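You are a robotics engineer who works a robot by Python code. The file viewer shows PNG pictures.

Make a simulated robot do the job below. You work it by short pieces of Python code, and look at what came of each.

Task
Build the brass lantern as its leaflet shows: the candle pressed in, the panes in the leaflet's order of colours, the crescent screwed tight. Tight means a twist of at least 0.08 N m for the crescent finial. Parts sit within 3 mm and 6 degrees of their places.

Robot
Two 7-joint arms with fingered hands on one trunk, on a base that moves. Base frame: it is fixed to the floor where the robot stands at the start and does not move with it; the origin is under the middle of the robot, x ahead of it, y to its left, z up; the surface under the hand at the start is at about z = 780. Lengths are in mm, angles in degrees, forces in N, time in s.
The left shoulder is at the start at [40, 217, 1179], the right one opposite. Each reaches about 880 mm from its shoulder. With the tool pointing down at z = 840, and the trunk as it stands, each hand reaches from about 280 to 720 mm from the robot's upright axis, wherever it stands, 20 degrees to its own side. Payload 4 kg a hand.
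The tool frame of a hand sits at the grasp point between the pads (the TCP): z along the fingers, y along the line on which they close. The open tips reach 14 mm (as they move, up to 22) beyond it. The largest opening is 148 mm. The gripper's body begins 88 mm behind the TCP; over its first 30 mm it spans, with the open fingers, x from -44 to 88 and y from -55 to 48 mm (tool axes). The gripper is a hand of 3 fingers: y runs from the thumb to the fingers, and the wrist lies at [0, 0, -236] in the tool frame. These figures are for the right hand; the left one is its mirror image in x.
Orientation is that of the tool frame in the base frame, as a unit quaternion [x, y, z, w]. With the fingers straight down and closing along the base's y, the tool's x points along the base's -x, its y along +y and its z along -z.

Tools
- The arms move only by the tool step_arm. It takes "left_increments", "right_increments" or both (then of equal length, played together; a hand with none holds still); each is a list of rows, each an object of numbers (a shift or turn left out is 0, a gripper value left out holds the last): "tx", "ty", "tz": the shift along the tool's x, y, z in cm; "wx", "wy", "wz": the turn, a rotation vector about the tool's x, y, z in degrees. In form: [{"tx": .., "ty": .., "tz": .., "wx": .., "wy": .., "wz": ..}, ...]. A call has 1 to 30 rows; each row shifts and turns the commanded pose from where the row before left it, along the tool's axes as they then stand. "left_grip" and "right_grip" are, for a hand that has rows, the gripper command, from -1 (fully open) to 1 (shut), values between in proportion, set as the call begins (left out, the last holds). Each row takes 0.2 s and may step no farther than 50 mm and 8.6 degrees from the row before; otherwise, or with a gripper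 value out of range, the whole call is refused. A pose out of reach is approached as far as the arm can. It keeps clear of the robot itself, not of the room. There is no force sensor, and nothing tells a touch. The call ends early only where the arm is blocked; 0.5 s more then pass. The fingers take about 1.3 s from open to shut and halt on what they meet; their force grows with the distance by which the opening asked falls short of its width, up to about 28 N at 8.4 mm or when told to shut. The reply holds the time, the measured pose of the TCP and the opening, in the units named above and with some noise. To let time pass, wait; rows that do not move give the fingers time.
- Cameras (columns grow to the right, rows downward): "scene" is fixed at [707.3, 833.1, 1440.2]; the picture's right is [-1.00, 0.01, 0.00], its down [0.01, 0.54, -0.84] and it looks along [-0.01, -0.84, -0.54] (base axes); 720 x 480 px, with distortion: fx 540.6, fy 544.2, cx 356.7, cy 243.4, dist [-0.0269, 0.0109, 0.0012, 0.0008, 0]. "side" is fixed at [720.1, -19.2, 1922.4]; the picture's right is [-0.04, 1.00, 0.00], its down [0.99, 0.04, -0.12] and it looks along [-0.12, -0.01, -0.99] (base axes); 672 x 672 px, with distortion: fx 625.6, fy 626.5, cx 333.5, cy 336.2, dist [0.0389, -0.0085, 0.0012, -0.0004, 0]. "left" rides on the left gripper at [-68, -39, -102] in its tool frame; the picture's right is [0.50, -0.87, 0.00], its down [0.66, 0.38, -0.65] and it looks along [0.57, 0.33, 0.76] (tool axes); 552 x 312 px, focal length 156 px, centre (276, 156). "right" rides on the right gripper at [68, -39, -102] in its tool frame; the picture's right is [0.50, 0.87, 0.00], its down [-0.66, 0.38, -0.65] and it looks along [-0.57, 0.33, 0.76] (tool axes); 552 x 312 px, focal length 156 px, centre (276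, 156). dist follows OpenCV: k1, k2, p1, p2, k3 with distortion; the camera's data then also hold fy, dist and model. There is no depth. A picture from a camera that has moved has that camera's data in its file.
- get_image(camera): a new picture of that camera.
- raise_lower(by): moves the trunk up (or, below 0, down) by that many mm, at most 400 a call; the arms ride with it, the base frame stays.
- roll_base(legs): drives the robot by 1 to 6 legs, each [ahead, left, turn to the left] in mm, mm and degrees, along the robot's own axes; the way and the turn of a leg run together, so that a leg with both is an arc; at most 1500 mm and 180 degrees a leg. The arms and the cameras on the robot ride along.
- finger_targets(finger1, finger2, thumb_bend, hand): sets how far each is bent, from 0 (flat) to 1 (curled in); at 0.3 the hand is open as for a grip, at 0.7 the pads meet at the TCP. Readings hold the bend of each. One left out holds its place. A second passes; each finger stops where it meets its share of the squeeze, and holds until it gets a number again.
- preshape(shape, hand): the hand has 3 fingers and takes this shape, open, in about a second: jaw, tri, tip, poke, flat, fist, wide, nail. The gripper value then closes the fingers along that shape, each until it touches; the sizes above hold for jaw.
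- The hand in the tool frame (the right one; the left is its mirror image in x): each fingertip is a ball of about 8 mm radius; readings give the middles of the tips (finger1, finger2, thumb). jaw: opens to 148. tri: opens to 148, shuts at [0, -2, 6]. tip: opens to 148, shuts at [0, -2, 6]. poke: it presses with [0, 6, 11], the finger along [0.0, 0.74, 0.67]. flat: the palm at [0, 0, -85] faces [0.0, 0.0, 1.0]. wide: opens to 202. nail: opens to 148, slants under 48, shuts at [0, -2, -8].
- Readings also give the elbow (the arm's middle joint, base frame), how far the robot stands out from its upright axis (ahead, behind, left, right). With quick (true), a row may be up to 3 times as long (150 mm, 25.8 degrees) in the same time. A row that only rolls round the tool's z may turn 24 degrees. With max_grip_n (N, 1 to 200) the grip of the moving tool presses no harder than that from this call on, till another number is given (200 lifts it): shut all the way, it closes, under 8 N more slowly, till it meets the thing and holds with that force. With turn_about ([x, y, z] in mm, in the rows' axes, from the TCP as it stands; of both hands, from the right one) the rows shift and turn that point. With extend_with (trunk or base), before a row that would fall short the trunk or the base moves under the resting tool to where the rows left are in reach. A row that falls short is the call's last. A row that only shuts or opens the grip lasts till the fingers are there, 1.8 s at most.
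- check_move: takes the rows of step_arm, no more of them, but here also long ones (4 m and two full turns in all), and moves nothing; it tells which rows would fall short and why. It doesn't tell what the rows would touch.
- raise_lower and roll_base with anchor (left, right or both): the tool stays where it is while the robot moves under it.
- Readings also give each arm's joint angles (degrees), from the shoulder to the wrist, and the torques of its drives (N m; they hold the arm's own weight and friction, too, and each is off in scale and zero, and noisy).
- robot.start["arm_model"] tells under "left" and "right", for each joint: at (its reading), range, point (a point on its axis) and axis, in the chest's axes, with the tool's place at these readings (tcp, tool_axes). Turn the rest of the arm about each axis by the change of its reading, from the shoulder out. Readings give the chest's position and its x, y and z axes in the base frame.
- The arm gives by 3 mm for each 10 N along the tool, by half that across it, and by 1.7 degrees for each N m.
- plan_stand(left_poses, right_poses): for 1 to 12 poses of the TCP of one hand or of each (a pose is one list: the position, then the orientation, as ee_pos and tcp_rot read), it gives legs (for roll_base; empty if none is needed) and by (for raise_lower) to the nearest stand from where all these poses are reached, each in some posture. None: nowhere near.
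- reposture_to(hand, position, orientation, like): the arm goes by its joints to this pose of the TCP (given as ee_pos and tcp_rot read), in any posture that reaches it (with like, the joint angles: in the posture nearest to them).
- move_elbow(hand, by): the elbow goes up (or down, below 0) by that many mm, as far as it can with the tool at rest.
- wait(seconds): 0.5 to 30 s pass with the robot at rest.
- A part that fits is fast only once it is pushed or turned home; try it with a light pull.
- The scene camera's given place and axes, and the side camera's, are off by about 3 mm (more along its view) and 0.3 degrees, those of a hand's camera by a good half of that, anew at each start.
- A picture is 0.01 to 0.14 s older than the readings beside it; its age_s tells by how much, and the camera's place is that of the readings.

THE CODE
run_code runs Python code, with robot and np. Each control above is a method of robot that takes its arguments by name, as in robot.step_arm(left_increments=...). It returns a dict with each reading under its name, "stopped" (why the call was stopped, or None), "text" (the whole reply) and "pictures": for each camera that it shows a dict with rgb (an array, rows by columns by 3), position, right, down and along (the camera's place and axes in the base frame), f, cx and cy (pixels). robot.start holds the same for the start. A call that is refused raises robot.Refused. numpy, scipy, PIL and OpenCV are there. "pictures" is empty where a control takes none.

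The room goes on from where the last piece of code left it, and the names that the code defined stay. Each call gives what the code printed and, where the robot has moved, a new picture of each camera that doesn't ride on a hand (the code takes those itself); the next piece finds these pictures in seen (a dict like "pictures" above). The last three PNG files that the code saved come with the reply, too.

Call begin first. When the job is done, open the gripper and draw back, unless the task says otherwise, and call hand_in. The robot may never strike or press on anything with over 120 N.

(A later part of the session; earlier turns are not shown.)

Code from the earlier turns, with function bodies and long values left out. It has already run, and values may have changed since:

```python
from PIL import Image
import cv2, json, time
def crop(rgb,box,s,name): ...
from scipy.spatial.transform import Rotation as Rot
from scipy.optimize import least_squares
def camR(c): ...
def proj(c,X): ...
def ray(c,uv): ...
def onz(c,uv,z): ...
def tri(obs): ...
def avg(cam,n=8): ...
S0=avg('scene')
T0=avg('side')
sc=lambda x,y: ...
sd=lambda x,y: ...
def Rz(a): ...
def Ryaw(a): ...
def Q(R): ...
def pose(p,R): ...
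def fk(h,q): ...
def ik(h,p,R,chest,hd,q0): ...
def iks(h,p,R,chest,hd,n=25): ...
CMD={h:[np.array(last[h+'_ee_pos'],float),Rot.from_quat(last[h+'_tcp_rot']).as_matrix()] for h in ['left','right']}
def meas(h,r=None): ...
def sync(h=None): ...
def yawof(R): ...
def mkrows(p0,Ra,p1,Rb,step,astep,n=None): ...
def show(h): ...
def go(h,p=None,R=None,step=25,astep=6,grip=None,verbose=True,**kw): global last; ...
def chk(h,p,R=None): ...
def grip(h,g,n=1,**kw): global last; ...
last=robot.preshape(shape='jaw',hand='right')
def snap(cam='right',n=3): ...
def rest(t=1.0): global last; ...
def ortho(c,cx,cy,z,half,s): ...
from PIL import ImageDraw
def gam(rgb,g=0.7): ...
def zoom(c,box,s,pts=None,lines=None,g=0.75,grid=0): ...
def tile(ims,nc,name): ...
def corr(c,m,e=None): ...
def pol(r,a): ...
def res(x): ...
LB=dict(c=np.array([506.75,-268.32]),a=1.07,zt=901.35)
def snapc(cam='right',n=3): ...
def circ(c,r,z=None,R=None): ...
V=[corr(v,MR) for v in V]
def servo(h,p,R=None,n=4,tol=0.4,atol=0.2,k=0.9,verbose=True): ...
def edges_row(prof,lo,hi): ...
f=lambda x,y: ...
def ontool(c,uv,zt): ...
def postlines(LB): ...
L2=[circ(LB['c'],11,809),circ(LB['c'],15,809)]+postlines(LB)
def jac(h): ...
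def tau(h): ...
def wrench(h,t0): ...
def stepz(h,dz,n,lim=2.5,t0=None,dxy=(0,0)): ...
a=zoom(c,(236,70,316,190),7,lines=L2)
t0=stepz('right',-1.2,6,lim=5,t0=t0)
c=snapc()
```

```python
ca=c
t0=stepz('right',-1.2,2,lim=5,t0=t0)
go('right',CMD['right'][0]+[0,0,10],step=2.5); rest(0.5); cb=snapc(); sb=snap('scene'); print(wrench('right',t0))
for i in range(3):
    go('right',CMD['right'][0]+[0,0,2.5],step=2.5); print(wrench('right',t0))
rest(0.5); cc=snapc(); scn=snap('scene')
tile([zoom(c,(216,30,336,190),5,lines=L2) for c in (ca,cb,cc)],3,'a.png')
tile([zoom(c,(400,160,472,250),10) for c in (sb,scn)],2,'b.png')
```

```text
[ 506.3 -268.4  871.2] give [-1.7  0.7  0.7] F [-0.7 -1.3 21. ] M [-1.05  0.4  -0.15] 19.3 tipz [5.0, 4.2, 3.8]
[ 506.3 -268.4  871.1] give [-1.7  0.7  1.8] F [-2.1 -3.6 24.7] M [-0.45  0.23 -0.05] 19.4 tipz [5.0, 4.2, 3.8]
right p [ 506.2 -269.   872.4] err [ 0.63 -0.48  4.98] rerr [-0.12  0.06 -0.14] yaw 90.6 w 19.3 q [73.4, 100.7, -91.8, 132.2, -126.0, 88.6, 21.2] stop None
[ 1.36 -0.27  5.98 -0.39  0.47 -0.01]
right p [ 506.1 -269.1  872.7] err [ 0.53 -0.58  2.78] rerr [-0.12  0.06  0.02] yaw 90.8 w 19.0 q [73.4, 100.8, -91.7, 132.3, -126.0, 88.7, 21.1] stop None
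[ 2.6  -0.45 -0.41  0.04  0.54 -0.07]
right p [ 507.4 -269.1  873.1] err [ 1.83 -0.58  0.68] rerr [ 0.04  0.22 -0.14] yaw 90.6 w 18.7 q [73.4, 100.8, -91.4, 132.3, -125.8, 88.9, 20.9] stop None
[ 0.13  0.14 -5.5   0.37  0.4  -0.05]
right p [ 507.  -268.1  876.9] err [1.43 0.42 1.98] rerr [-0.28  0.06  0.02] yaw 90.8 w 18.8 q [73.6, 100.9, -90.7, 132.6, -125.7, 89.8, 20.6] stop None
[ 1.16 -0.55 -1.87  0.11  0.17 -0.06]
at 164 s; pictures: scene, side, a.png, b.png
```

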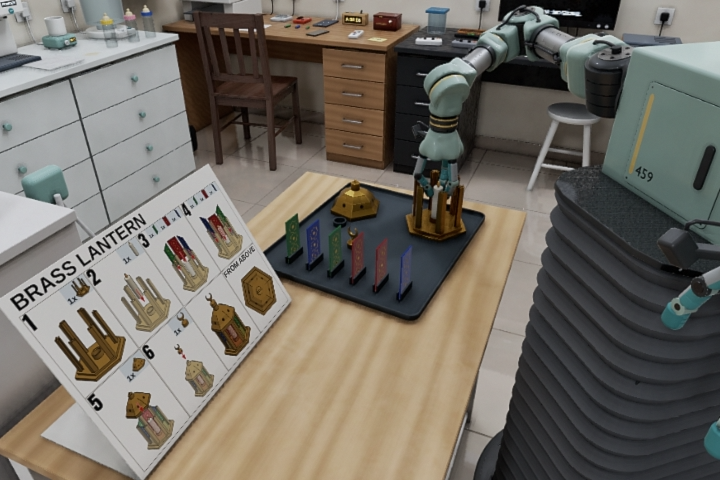

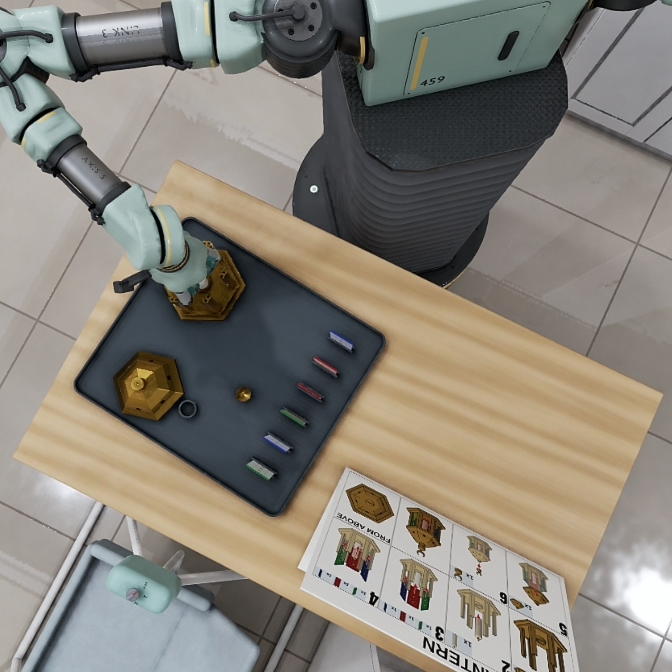

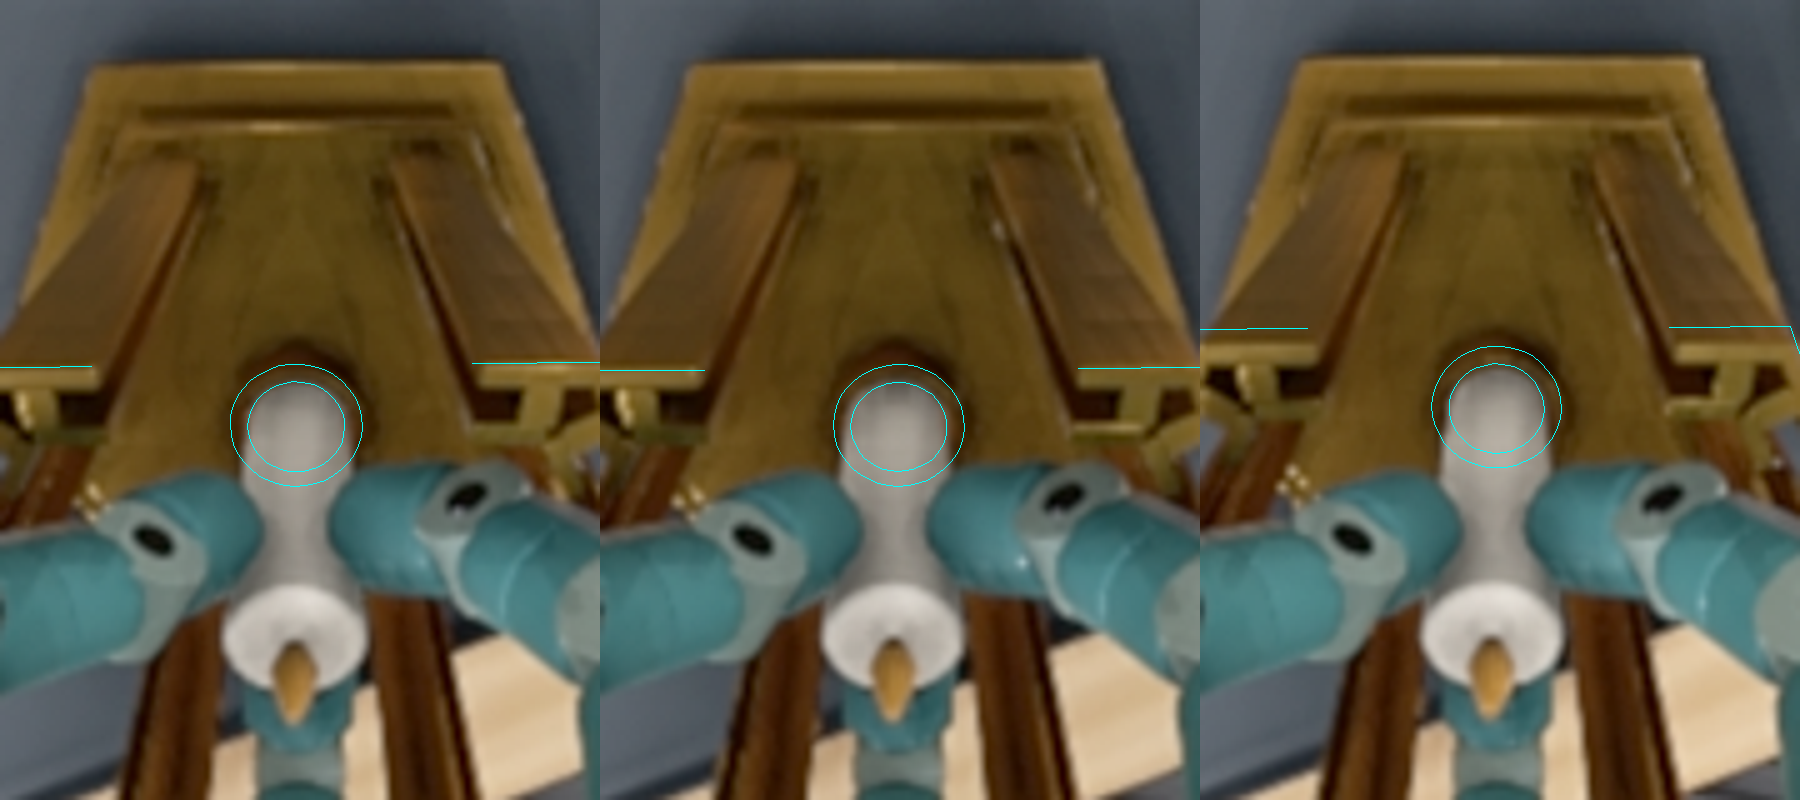

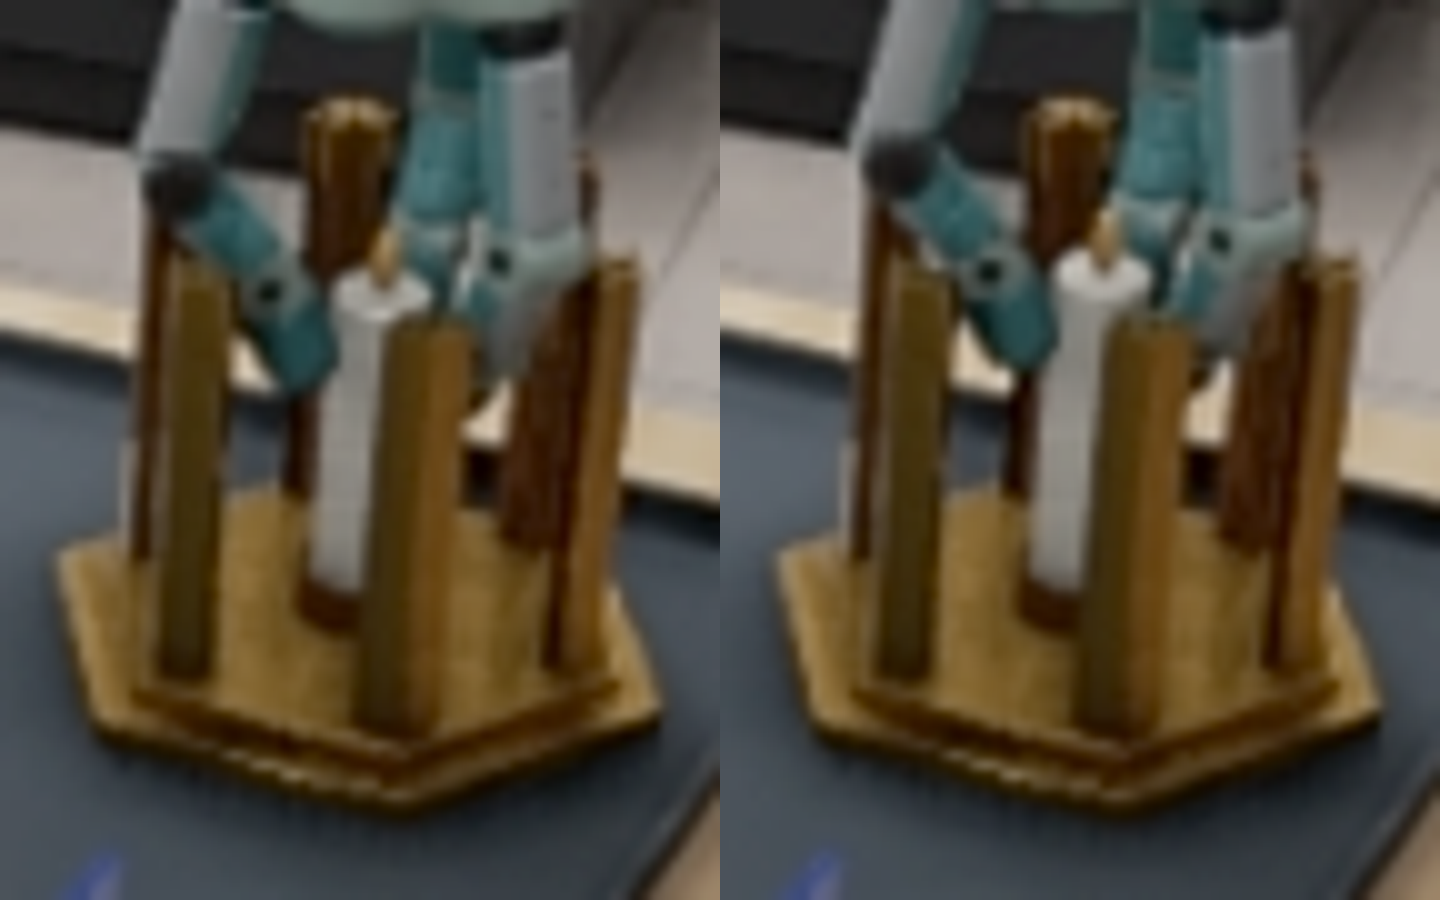

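```python
t0=stepz('right',-1.2,16,lim=9.5,t0=t0)
cd=snapc(); sd_=snap('scene')
tile([zoom(c,(216,30,336,190),5,lines=L2) for c in (ca,cd)],3,'a.png')
tile([zoom(c,(400,160,472,250),10) for c in (sb,sd_)],2,'b.png')
```

```text
[ 507.1 -268.6  875.4] give [ 0.3 -0.6 -0.4] F [-0.6 -1.   1.2] M [ 0.27 -0.   -0.01] 18.8 tipz [5.0, 5.1, 4.8]
[ 505.4 -269.4  873.7] give [-1.4 -1.4 -0.9] F [-0.2 -0.5  0.5] M [0.11 0.01 0.01] 18.8 tipz [5.0, 5.1, 4.8]
[ 506.6 -268.9  872.8] give [-0.2 -0.9 -0.6] F [-0.1 -0.2  2.5] M [0.1  0.07 0.02] 18.8 tipz [5.0, 5.1, 4.8]
[ 506.7 -267.5  873.2] give [-0.1  0.5  1. ] F [-0.3  0.2  1.2] M [-0.08 -0.   -0.04] 18.8 tipz [5.0, 5.1, 4.8]
[ 506.5 -268.   872.7] give [-0.3  0.   1.7] F [ 0.3 -0.   3.9] M [-0.6   0.23 -0.02] 18.8 tipz [5.0, 5.1, 4.8]
[ 506.9 -268.2  872.6] give [ 0.1 -0.2  2.8] F [ 2.4 -0.3  5.4] M [-0.28  0.7  -0.04] 19.2 tipz [5.0, 5.1, 4.3]
[ 507.  -268.   872.4] give [0.2 0.  3.8] F [ 1.8 -4.1  6.3] M [ 0.28  0.53 -0.06] 19.3 tipz [5.0, 5.1, 4.3]
[ 507.  -268.   872.2] give [0.2 0.  4.8] F [1.2 0.2 8.8] M [-0.68  0.5  -0.08] 19.8 tipz [5.0, 5.1, 4.3]
[ 507.1 -267.9  872.1] give [0.3 0.1 5.9] F [ 0.2 -5.6 11.5] M [0.44 0.37 0.  ] 19.5 tipz [5.0, 3.7, 4.3]
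[ 507.5 -268.3  871.6] give [ 0.7 -0.3  6.6] F [ 0.1 -0.5 15.2] M [-0.78  0.55 -0.07] 19.6 tipz [5.0, 3.7, 4.3]
[ 507.5 -268.3  871.5] give [ 0.7 -0.3  7.7] F [-2.8 -2.6 17.1] M [-0.21 -0.07 -0.01] 20.0 tipz [5.0, 3.7, 4.2]
[ 507.6 -268.3  871.4] give [ 0.8 -0.3  8.8] F [-2.8 -2.5 19.5] M [-0.45 -0.04 -0.  ] 19.7 tipz [5.0, 3.7, 4.2]
[ 507.6 -268.3  871.3] give [ 0.8 -0.3  9.9] F [-2.2 -3.7 20.1] M [-0.14  0.14 -0.04] 19.7 tipz [5.0, 3.7, 4.2]
at 171 s; pictures: scene, side, a.png, b.png
```

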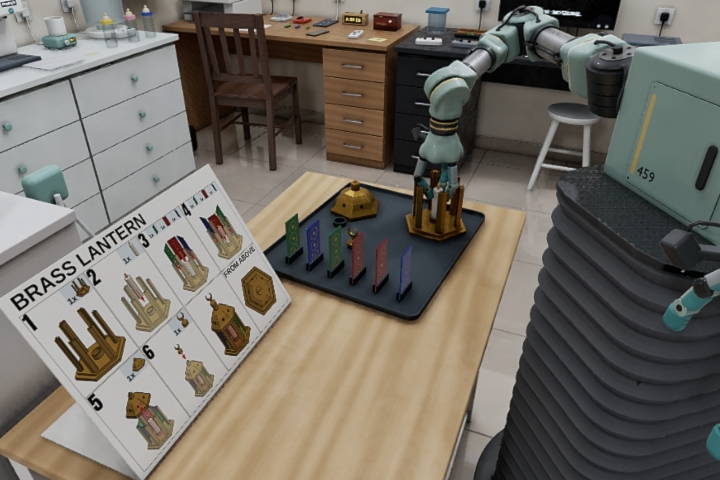

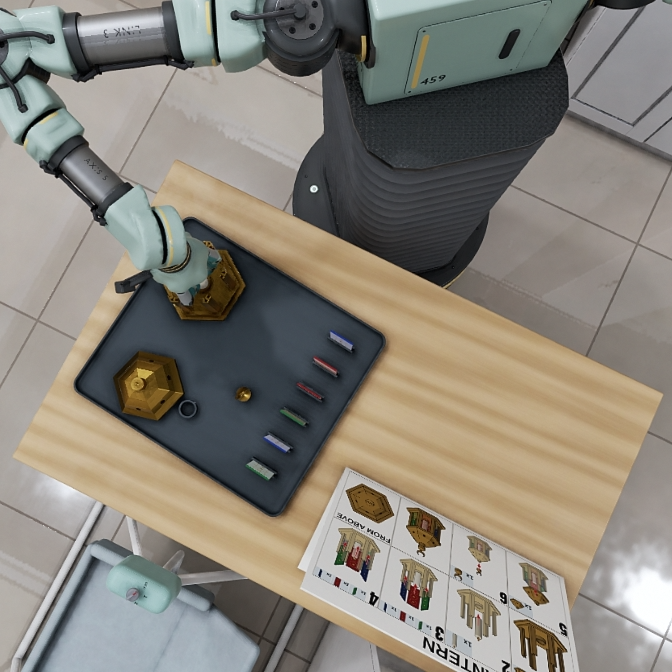

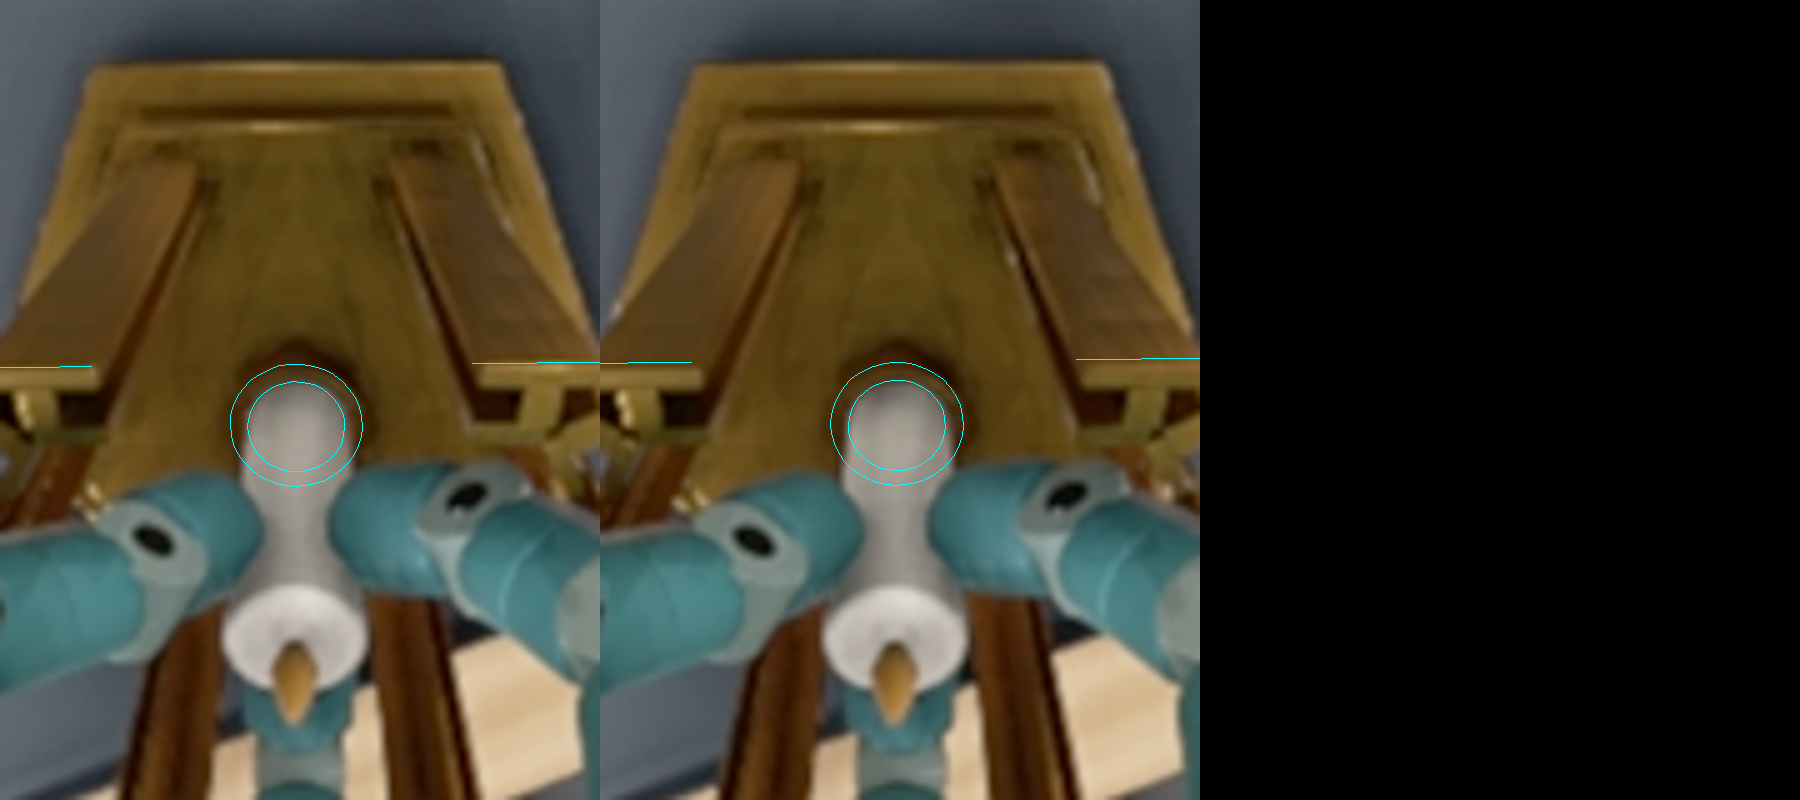

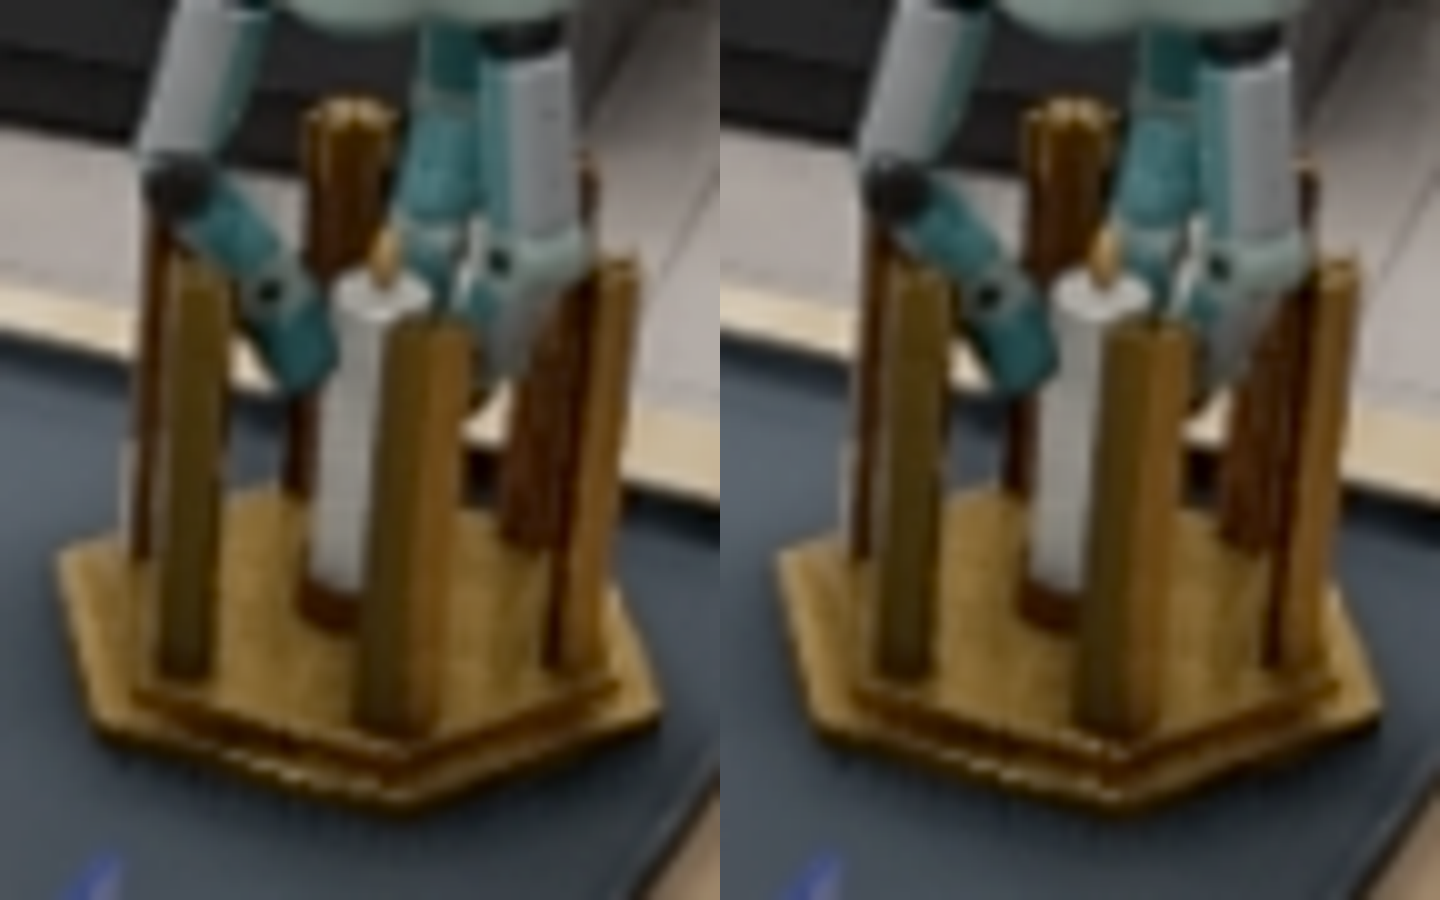

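```python
t0=stepz('right',-1.3,3,lim=9.5,t0=t0); rest(0.5)
go('right',CMD['right'][0]+[0,0,10],step=2.5)
grip('right',0.5,n=3); show('right')
go('right',CMD['right'][0]+[0,0,60],step=8); 
grip('right',-1); rest(0.5)
c=snapc(); sd_=snap('scene')
tile([zoom(c,(196,10,356,190),5,lines=L2+[circ(LB['c'],11,880.5)]),zoom(sd_,(400,160,472,250),10)],2,'a.png')
```

```text
[ 507.6 -268.2  871.2] give [0.  0.1 1.2] F [-2.4 -3.8 22.6] M [-0.3   0.21 -0.06] 19.8 tipz [5.0, 3.7, 4.2]
[ 508.  -268.2  869.8] give [0.4 0.1 1.1] F [-3.5 -5.1 25.8] M [-0.07 -0.04 -0.05] 19.8 tipz [5.0, 3.7, 4.2]
[ 508.1 -268.1  869.6] give [0.5 0.2 2.2] F [-2.  -4.4 29.2] M [-0.45  0.49 -0.04] 19.8 tipz [5.0, 3.7, 4.2]
right p [ 506.7 -268.5  872.4] err [1.13 0.02 6.98] rerr [-0.12  0.22 -0.14] yaw 90.6 w 19.8 q [72.6, 100.5, -91.1, 132.2, -126.0, 88.3, 21.5] stop None
grip 0.5 w 36.7 [0.6, 0.6, 0.6] [[23.0, 13.1, 5.2], [-23.3, 14.2, 5.8], [-0.1, -25.8, 6.5]] None
right p [ 506.8 -269.   868.3] err [ 1.23 -0.48  2.88] rerr [-0.12  0.06 -0.14] yaw 90.6 w 36.7 q [72.4, 100.4, -91.6, 132.2, -126.1, 87.6, 21.9] stop None
right p [ 505.9 -268.2  927.4] err [0.33 0.32 1.98] rerr [-0.12  0.06 -0.14] yaw 90.6 w 36.7 q [76.8, 102.8, -81.9, 134.0, -122.7, 101.5, 14.3] stop None
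grip -1 w 146.2 [0.3, 0.3, 0.31] [[71.0, 40.8, 5.7], [-71.7, 40.6, 5.7], [-0.1, -82.1, 5.1]] None
at 179 s; pictures: scene, side, a.png
```

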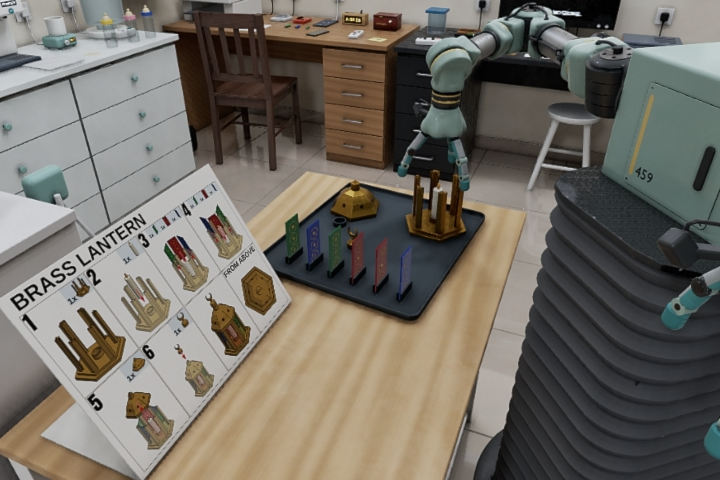

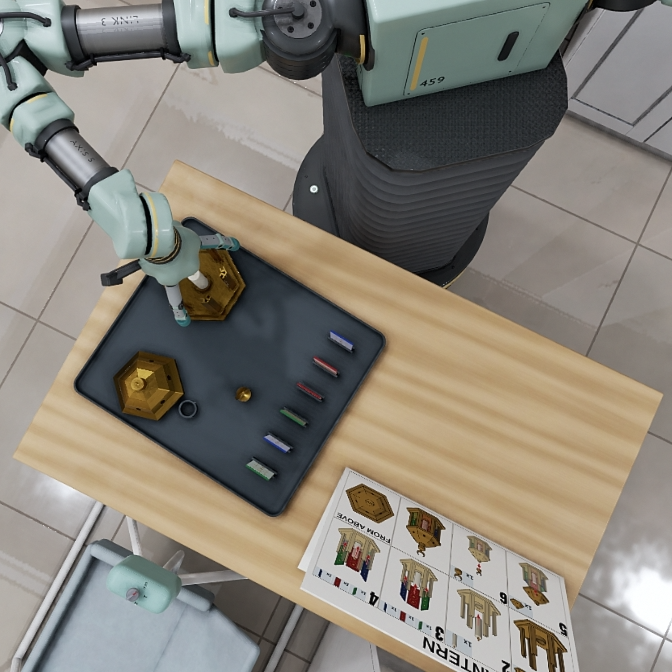

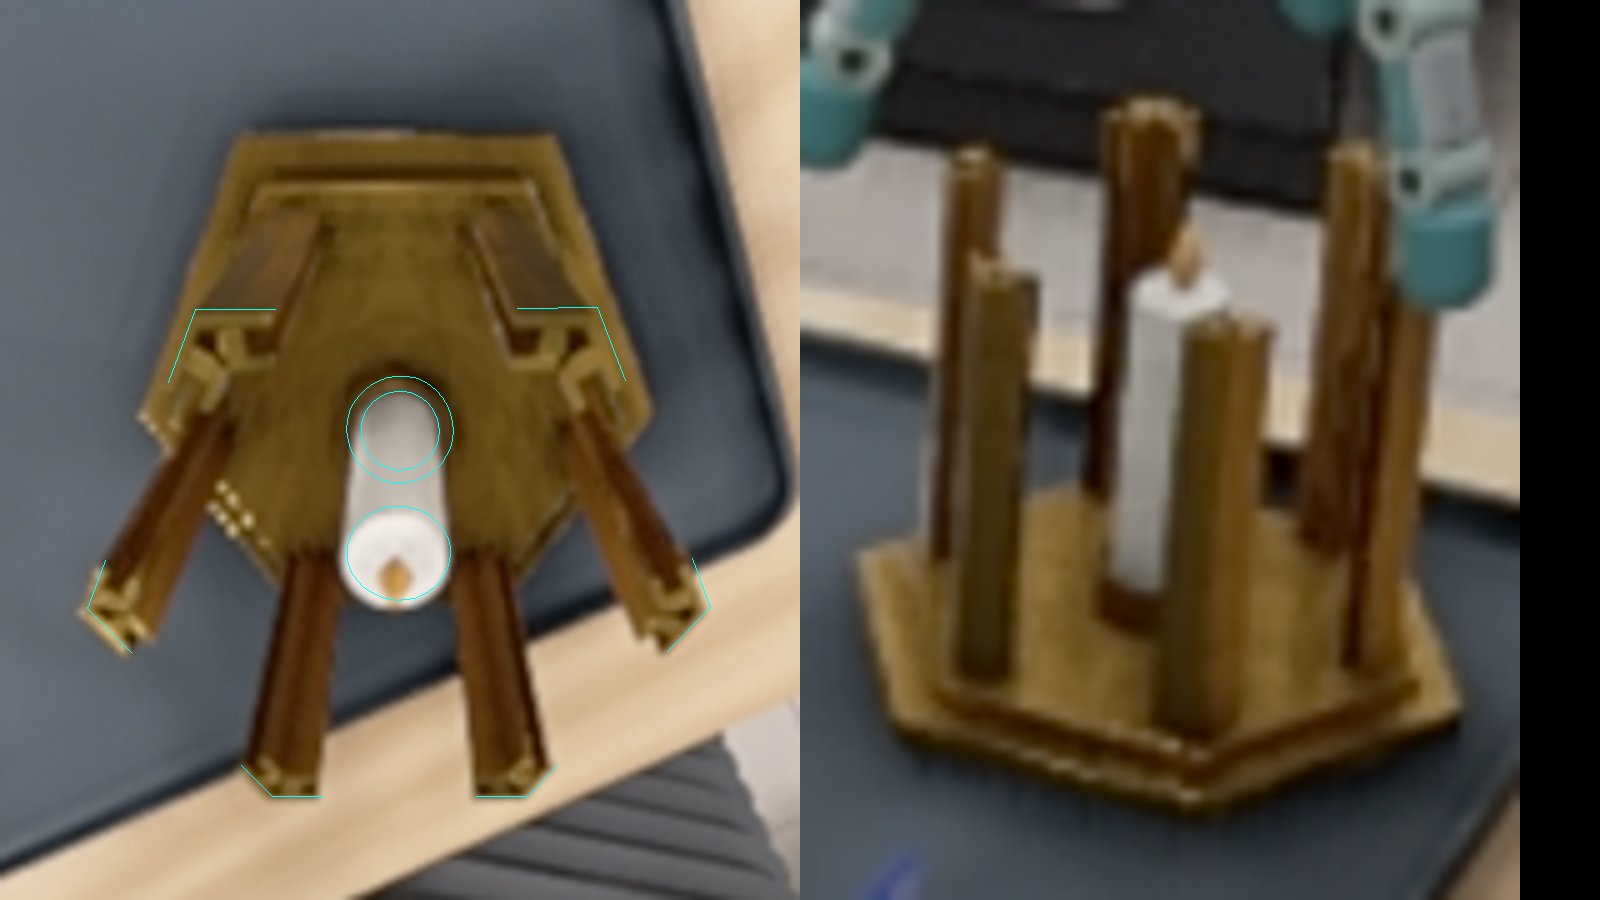

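```python
print('leaflet',tri([(S0,(208.5,163.5)),(T0,(302,590))]),tri([(S0,(291.5,301)),(T0,(346,468))]))
PC={'g1':(827.3,-138.3),'b1':(782,-111.9),'g2':(737,-87.9),'r1':(691.4,-61.2),'r2':(646,-36.1),'b2':(601.2,-10.5)}
PC={k:np.array(v)+[2,-1.3] for k,v in PC.items()}
go('right',(506,-268,970),verbose=False,grip=0)
VP=[]
go('right',np.r_[PC['r2'],970],Ryaw(120.6),verbose=False)
for k,y in [('r2',120.6),('r2',30.6),('b1',30.6),('b1',120.6)]:
    go('right',np.r_[PC[k],915],Ryaw(y),step=15,astep=8,verbose=False); rest(); show('right'); VP.append(snapc())
def panelines(c,ang,zt,W=45,H=98,t=3):
    u=pol(1,ang); n=pol(1,ang+90); C=np.r_[c[:2],zt]; out=[]
    out.append(np.array([C+u*W/2*a+n*t/2*b for a,b in [(1,1),(1,-1),(-1,-1),(-1,1),(1,1)]]))
    out.append(np.array([C+u*W/2*a+[0,0,-H*b] for a,b in [(1,0),(1,1),(-1,1),(-1,0)]]))
    return out
LP=sum([panelines(v,60.6,884) for v in PC.values()],[])
tile([zoom(v,(156,0,396,170),3.5,lines=LP) for v in VP],2,'a.png')
```

```text
leaflet (array([ 959.49,  -51.06, 1042.28]), [[-0.5, -0.1], [-0.1, -0.7]]) (array([822.3 ,   7.76, 779.  ]), [[0.4, 0.0], [0.0, 0.5]])
right p [648.3 -36.8 916.3] err [0.3 0.6 1.3] rerr [-0.31 -0.09 -0.03] yaw 120.6 w 73.3 q [78.2, 54.5, -78.7, 114.9, -134.6, 116.1, 5.3] stop None
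right p [648.5 -36.6 916.8] err [0.5 0.8 1.8] rerr [-0.06  0.22 -0.11] yaw 30.5 w 73.3 q [67.0, 52.2, -63.0, 114.7, -146.3, 129.8, 85.6] stop None
right p [ 784.7 -115.1  916.4] err [ 0.7 -1.9  1.4] rerr [-0.06  0.22 -0.11] yaw 30.5 w 73.3 q [74.5, 50.0, -67.7, 79.1, -143.6, 121.4, 59.0] stop None
right p [ 785.8 -112.8  916. ] err [1.8 0.4 1. ] rerr [-0.1   0.06  0.22] yaw 120.8 w 73.3 q [83.6, 51.4, -83.6, 79.0, -129.9, 110.3, -24.1] stop None
at 197 s; pictures: scene, side, a.png
```

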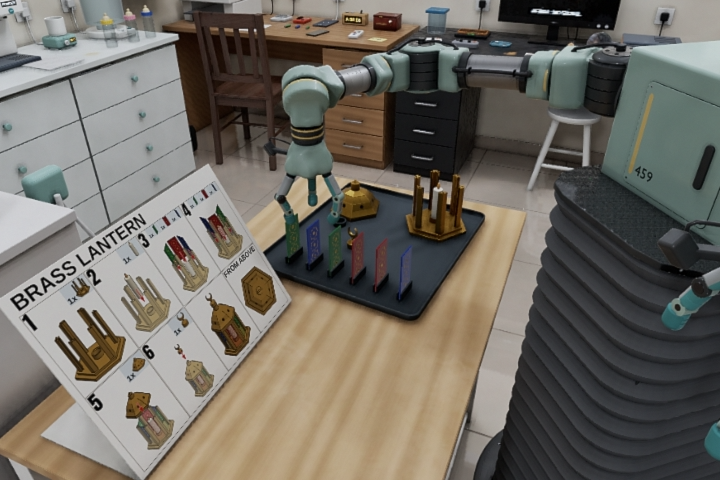

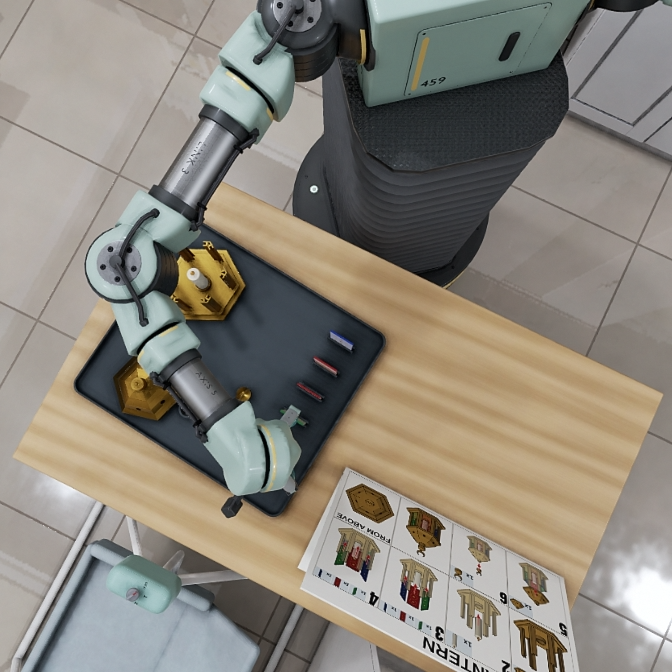

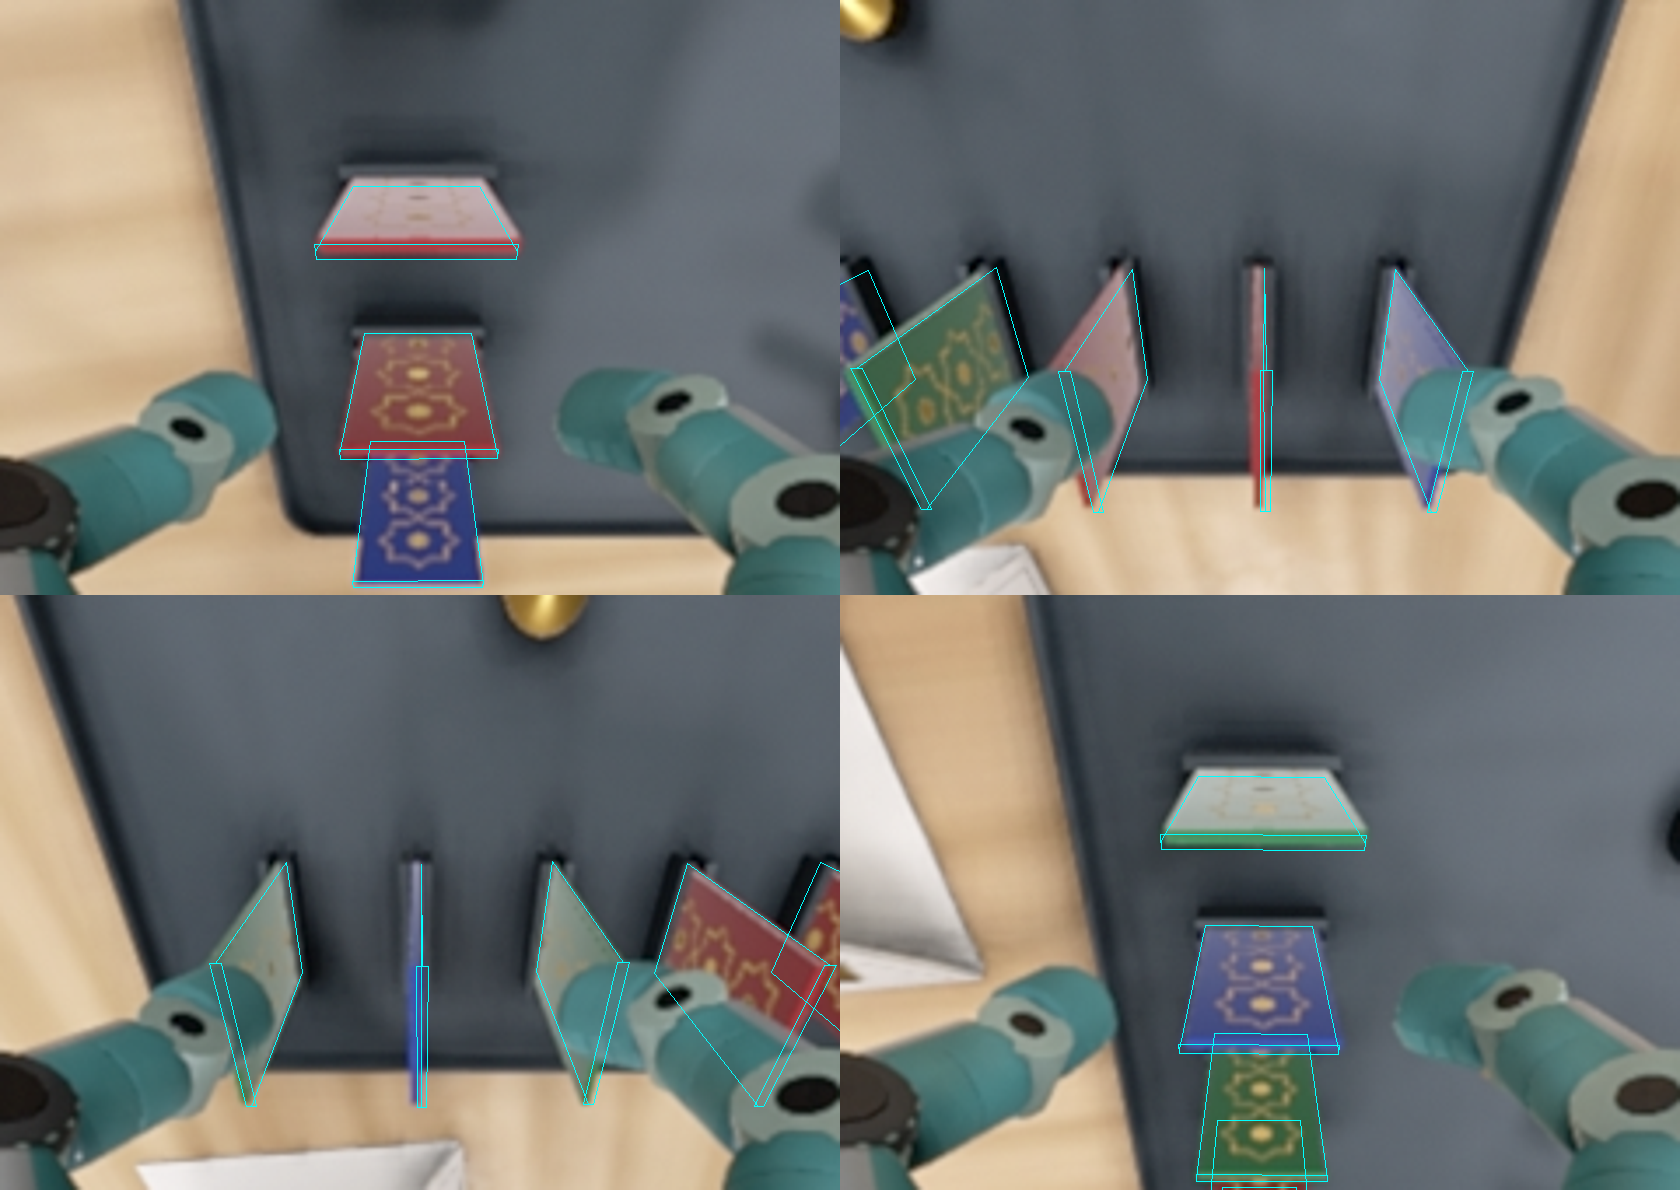

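```python
def ortho2(c,C,ang,z,hw,hh,s,g=0.7):
    u=pol(1,ang-90); n=pol(1,ang)   # right=u, up=n
    xs=(np.arange(int(2*hw*s))+.5)/s-hw; ys=hh-(np.arange(int(2*hh*s))+.5)/s
    A,B=np.meshgrid(xs,ys); X=np.r_[C[:2],z]+A.reshape(-1,1)*u+B.reshape(-1,1)*n
    uv=proj(c,X).astype(np.float32)-0.5
    im=Image.fromarray(gam(cv2.remap(c['rgb'],uv[:,0].reshape(A.shape),uv[:,1].reshape(A.shape),cv2.INTER_CUBIC),g))
    return im
ims=[]
for c,a in [(V[1],241.07),(V[7],61.07),(V[5],1.07),(ca,301.07)]:
    im=ortho2(c,np.r_[LB['c'],0]+pol(47,a),a,901.35,38,9,20); d=ImageDraw.Draw(im)
    for x in range(-35,36,5): d.line([(760+x*20,0),(760+x*20,14)],fill=(0,255,255)); d.text((760+x*20+2,12),str(x),fill=(0,255,255))
    for y in range(-8,9,2): d.line([(740,180-y*20),(760,180-y*20)],fill=(0,255,255)); d.text((765,175-y*20),str(47+y),fill=(0,255,255))
    ims.append(im)
tile(ims,1,'a.png')
tile([zoom(VP[1],(256,60,296,155),10),zoom(VP[2],(256,60,296,155),10),zoom(VP[3],(246,80,306,140),14)],3,'b.png')
```

```text
at 197 s; pictures: a.png
```

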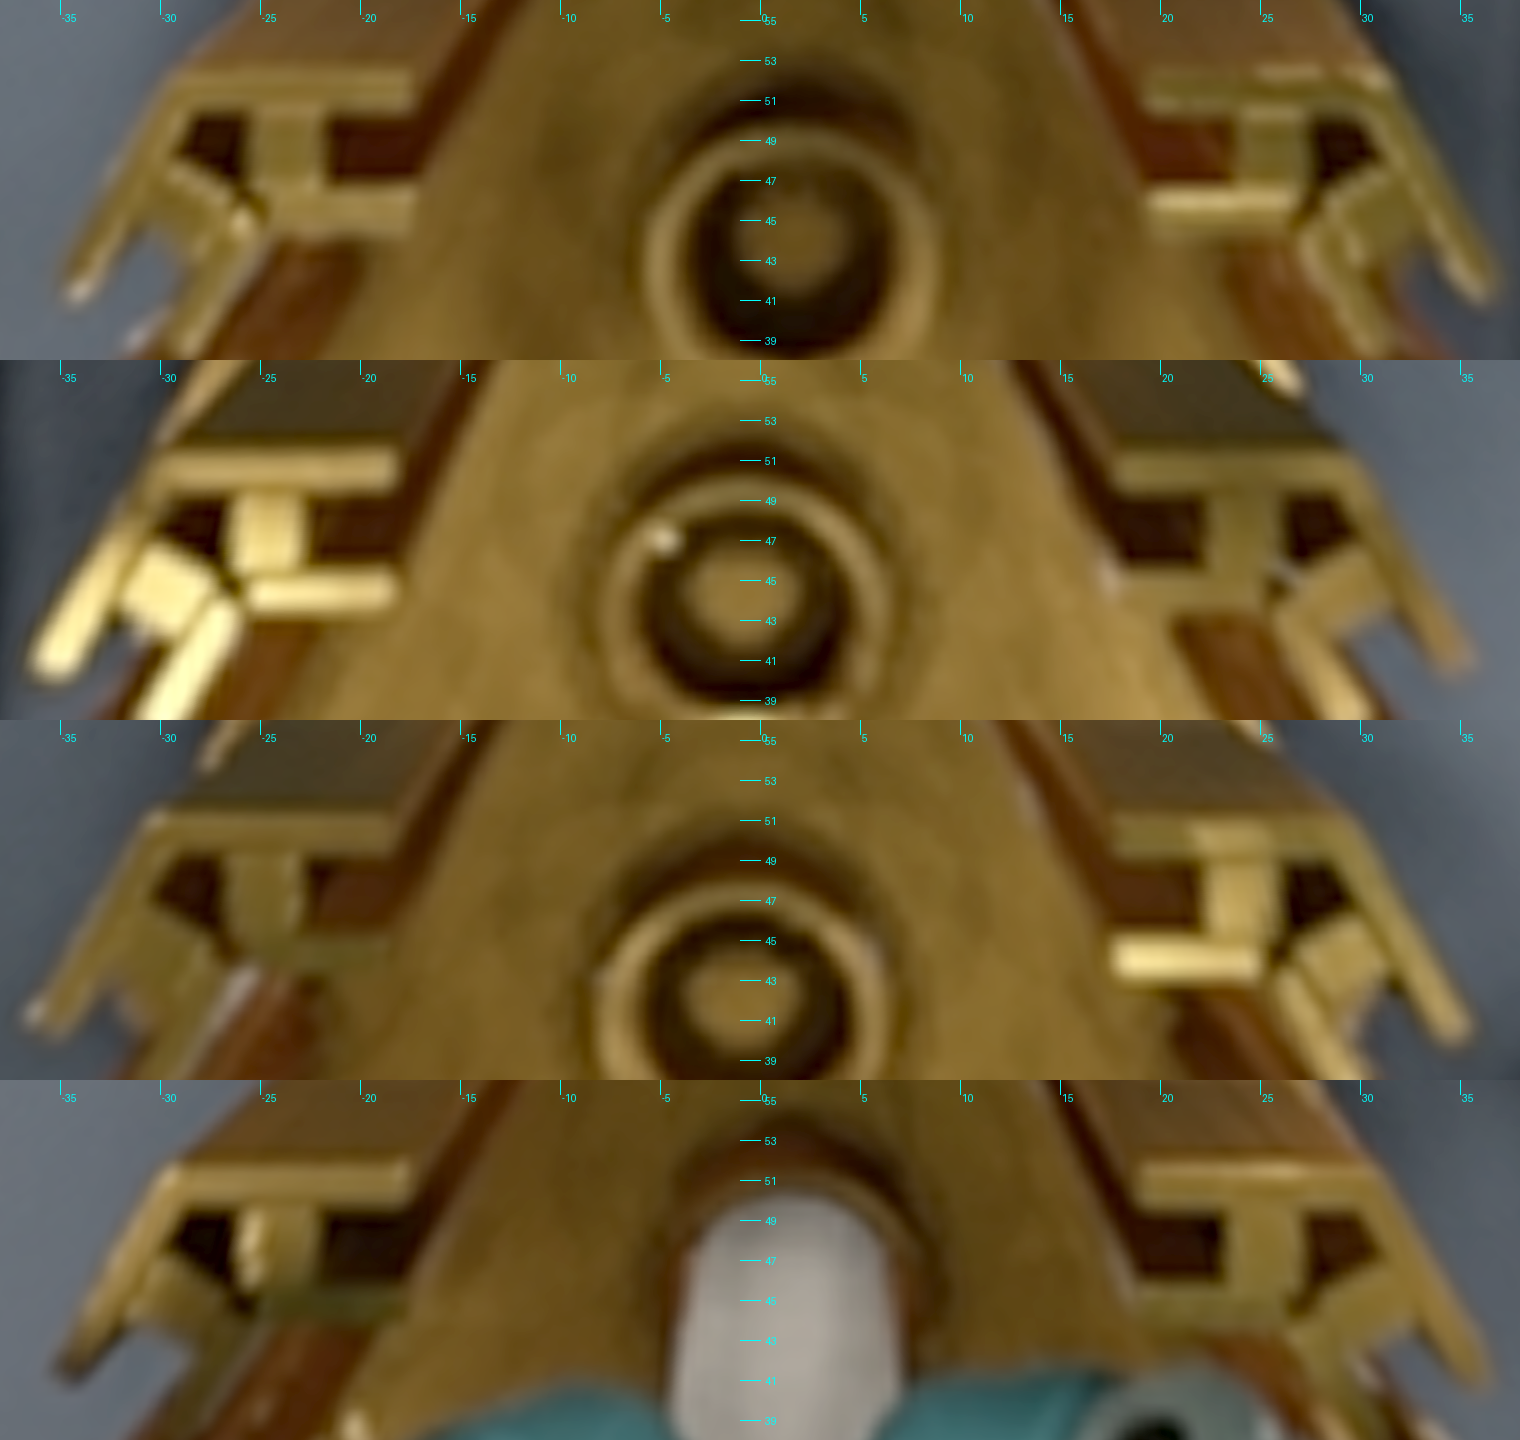

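```python
from scipy.ndimage import map_coordinates
def fingermask(c):
    im=c['rgb'].astype(float); R,G,B=im[...,0],im[...,1],im[...,2]
    m=(G>R*1.25)&(B>R*1.25)&(abs(G-B)<0.13*G+3)&(G>35)
    m=cv2.morphologyEx(m.astype(np.uint8),cv2.MORPH_OPEN,np.ones((3,3)))
    return cv2.dilate(m,np.ones((5,5)))>0
def find_edges(c,segs,search=2.5,sp=1.5,mask=None,thr=6,w=None):
    im=c['rgb'].astype(float); out=[]
    ts=np.arange(-search-1,search+1.01,0.125)
    for k,(A,B) in enumerate(segs):
        a,b=proj(c,[A,B]); Ln=np.linalg.norm(b-a)
        if Ln<2: continue
        d=(b-a)/Ln; nn=np.array([-d[1],d[0]])
        for s in np.arange(sp/2,Ln,sp):
            p=a+d*s
            if not(3<p[0]<im.shape[1]-4 and 3<p[1]<im.shape[0]-4): continue
            if mask is not None and mask[int(p[1]),int(p[0])]: continue
            pr=0
            for o in (-0.6,0,0.6):
                q=p+d*o+ts[:,None]*nn-0.5
                pr=pr+np.stack([map_coordinates(c.setdefault('sp',[__import__('scipy.ndimage').ndimage.spline_filter(im[...,j],3) for j in range(3)])[j] if 'sp' not in c else c['sp'][j],[q[:,1],q[:,0]],order=3,prefilter=False) for j in range(3)],1)/3
            g=np.linalg.norm(pr[8:]-pr[:-8],axis=1); tt=ts[4:-4]
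            loc=[i for i in range(1,len(g)-1) if g[i]>=g[i-1] and g[i]>g[i+1] and g[i]>thr]
            if not loc: continue
            i=max(loc,key=lambda i:g[i]*np.exp(-0.5*(tt[i]/(search*0.8))**2))
            out.append((k,p+nn*tt[i],g[i]))
    return out
def edge_res(c,segs,E):
    if not E: return np.zeros(0)
    S=proj(c,np.array(segs).reshape(-1,3)).reshape(-1,2,2); d=S[:,1]-S[:,0]; d/=np.linalg.norm(d,axis=1)[:,None]+1e-9
    k=np.array([e[0] for e in E]); P=np.array([e[1] for e in E])-S[k,0]
    return P[:,1]*d[k,0]-P[:,0]*d[k,1]
def fit_edges(views,segfun,x0,prior,searches=(3,1.8,1.2),masks=None,sig=0.3):
    x=np.array(x0,float); x0=x.copy()
    for se in searches:
        Es=[find_edges(c,segfun(x,i),se,mask=masks[i] if masks else None) for i,c in enumerate(views)]
        fn=lambda x:np.concatenate([edge_res(c,segfun(x,i),Es[i])/sig for i,c in enumerate(views)]+[(x-x0)/np.array(prior)])
        s=least_squares(fn,x,loss='cauchy',f_scale=1.2); x=s.x
    n=sum(len(e) for e in Es)
    return x,Es,np.median(abs(s.fun[:n]))*sig,n
def zoomE(c,box,s,segs,E=None,g=0.75):
    im=zoom(c,box,s,lines=[np.array(x) for x in segs],g=g); d=ImageDraw.Draw(im)
    for e in (E or []):
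        u=(e[1]-box[:2])*s; d.ellipse([u[0]-1,u[1]-1,u[0]+1,u[1]+1],fill=(255,0,255))
    return im
def boxsil(campos,C,R,W,t,H,zlo=0,zhi=None,bottom=True,top=True):
    # box: local x width, y thickness, z from 0 (top) to H (down); returns silhouette edges
    zhi=H if zhi is None else zhi
    o=R.T@(campos-C); P=lambda x,y,z:C+R@np.array([x,y,z])
    vis={('x',1):o[0]>W/2,('x',-1):o[0]<-W/2,('y',1):o[1]>t/2,('y',-1):o[1]<-t/2,('z',-1):o[2]<0,('z',1):o[2]>H}
    S=[]
    for a in (1,-1):
        for b in (1,-1):
            if vis[('x',a)]!=vis[('y',b)]: S.append((P(a*W/2,b*t/2,zlo+2),P(a*W/2,b*t/2,zhi-2)))
    for zs,z,on in ((-1,0,top),(1,H,bottom)):
        if not on: continue
        for b in (1,-1):
            if vis[('z',zs)]!=vis[('y',b)]: S.append((P(-W/2+1.5,b*t/2,z),P(W/2-1.5,b*t/2,z)))
    return S
def rackfit(name,views):
    c0=PC[name]
    def sf(x,i):
        R=Ryaw(x[3]); C=np.r_[x[:3]]
        Rv=Ryaw(60.6); 
        S=boxsil(views[i]['position']+(C-np.r_[c0,884]),C,R,x[4],x[5],100,zhi=75,bottom=False)
        return S
    x,Es,r,n=fit_edges(views,sf,[*c0,884,60.6,44.5,3],[3,3,3,1,2,1],masks=[fingermask(v) for v in views])
    print(name,x,r,n); return x,[zoomE(v,(236,60,316,160),6,sf(x,i),Es[i]) for i,v in enumerate(views)]
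x1,i1=rackfit('r2',VP[:2]); x2,i2=rackfit('b1',VP[2:])
tile(i1+i2,4,'a.png')
```

```text
r2 [648.15 -37.63 886.13  60.46  46.51  -0.64] 0.18117651487002912 129
Traceback (most recent call last):
  File "code33", line 68, in rackfit
    x,Es,r,n=fit_edges(views,sf,[*c0,884,60.6,44.5,3],[3,3,3,1,2,1],masks=[fingermask(v) for v in views])
             ~~~~~~~~~^^^^^^^^^^^^^^^^^^^^^^^^^^^^^^^^^^^^^^^^^^^^^^^^^^^^^^^^^^^^^^^^^^^^^^^^^^^^^^^^^^^
  File "code33", line 39, in fit_edges
    s=least_squares(fn,x,loss='cauchy',f_scale=1.2); x=s.x
  File "code33", line 38, in <lambda>
    fn=lambda x:np.concatenate([edge_res(c,segfun(x,i),Es[i])/sig for i,c in enumerate(views)]+[(x-x0)/np.array(prior)])
                                ~~~~~~~~^^^^^^^^^^^^^^^^^^^^^
  File "code33", line 32, in edge_res
    k=np.array([e[0] for e in E]); P=np.array([e[1] for e in E])-S[k,0]
                                                                 ~^^^^^
IndexError: index 2 is out of bounds for axis 0 with size 2
at 197 s; pictures: none, as the robot has not moved
```

```python
def ticks(im,hw,hh,s,xs=5,ys=2):
    d=ImageDraw.Draw(im); col=(0,255,255)
    for x in range(-int(hw//xs)*xs,int(hw)+1,xs): d.line([((hw+x)*s,0),((hw+x)*s,12)],fill=col); d.text(((hw+x)*s+2,10),str(x),fill=col)
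    for y in range(-int(hh//ys)*ys,int(hh)+1,ys): d.line([(0,(hh-y)*s),(12,(hh-y)*s)],fill=col); d.text((14,(hh-y)*s-5),str(y),fill=col)
    return im
ims=[]
for v,k in [(VP[0],'r1'),(VP[0],'r2'),(VP[1],'r2'),(VP[2],'b1'),(VP[3],'b1'),(VP[3],'g1'),(VP[2],'g2'),(VP[3],'g2')]:
    ims.append(ticks(ortho2(v,PC[k],-29.4,885,30,8,13,g=0.9),30,8,13))
tile(ims,2,'a.png')
```

```text
at 197 s; pictures: a.png
```

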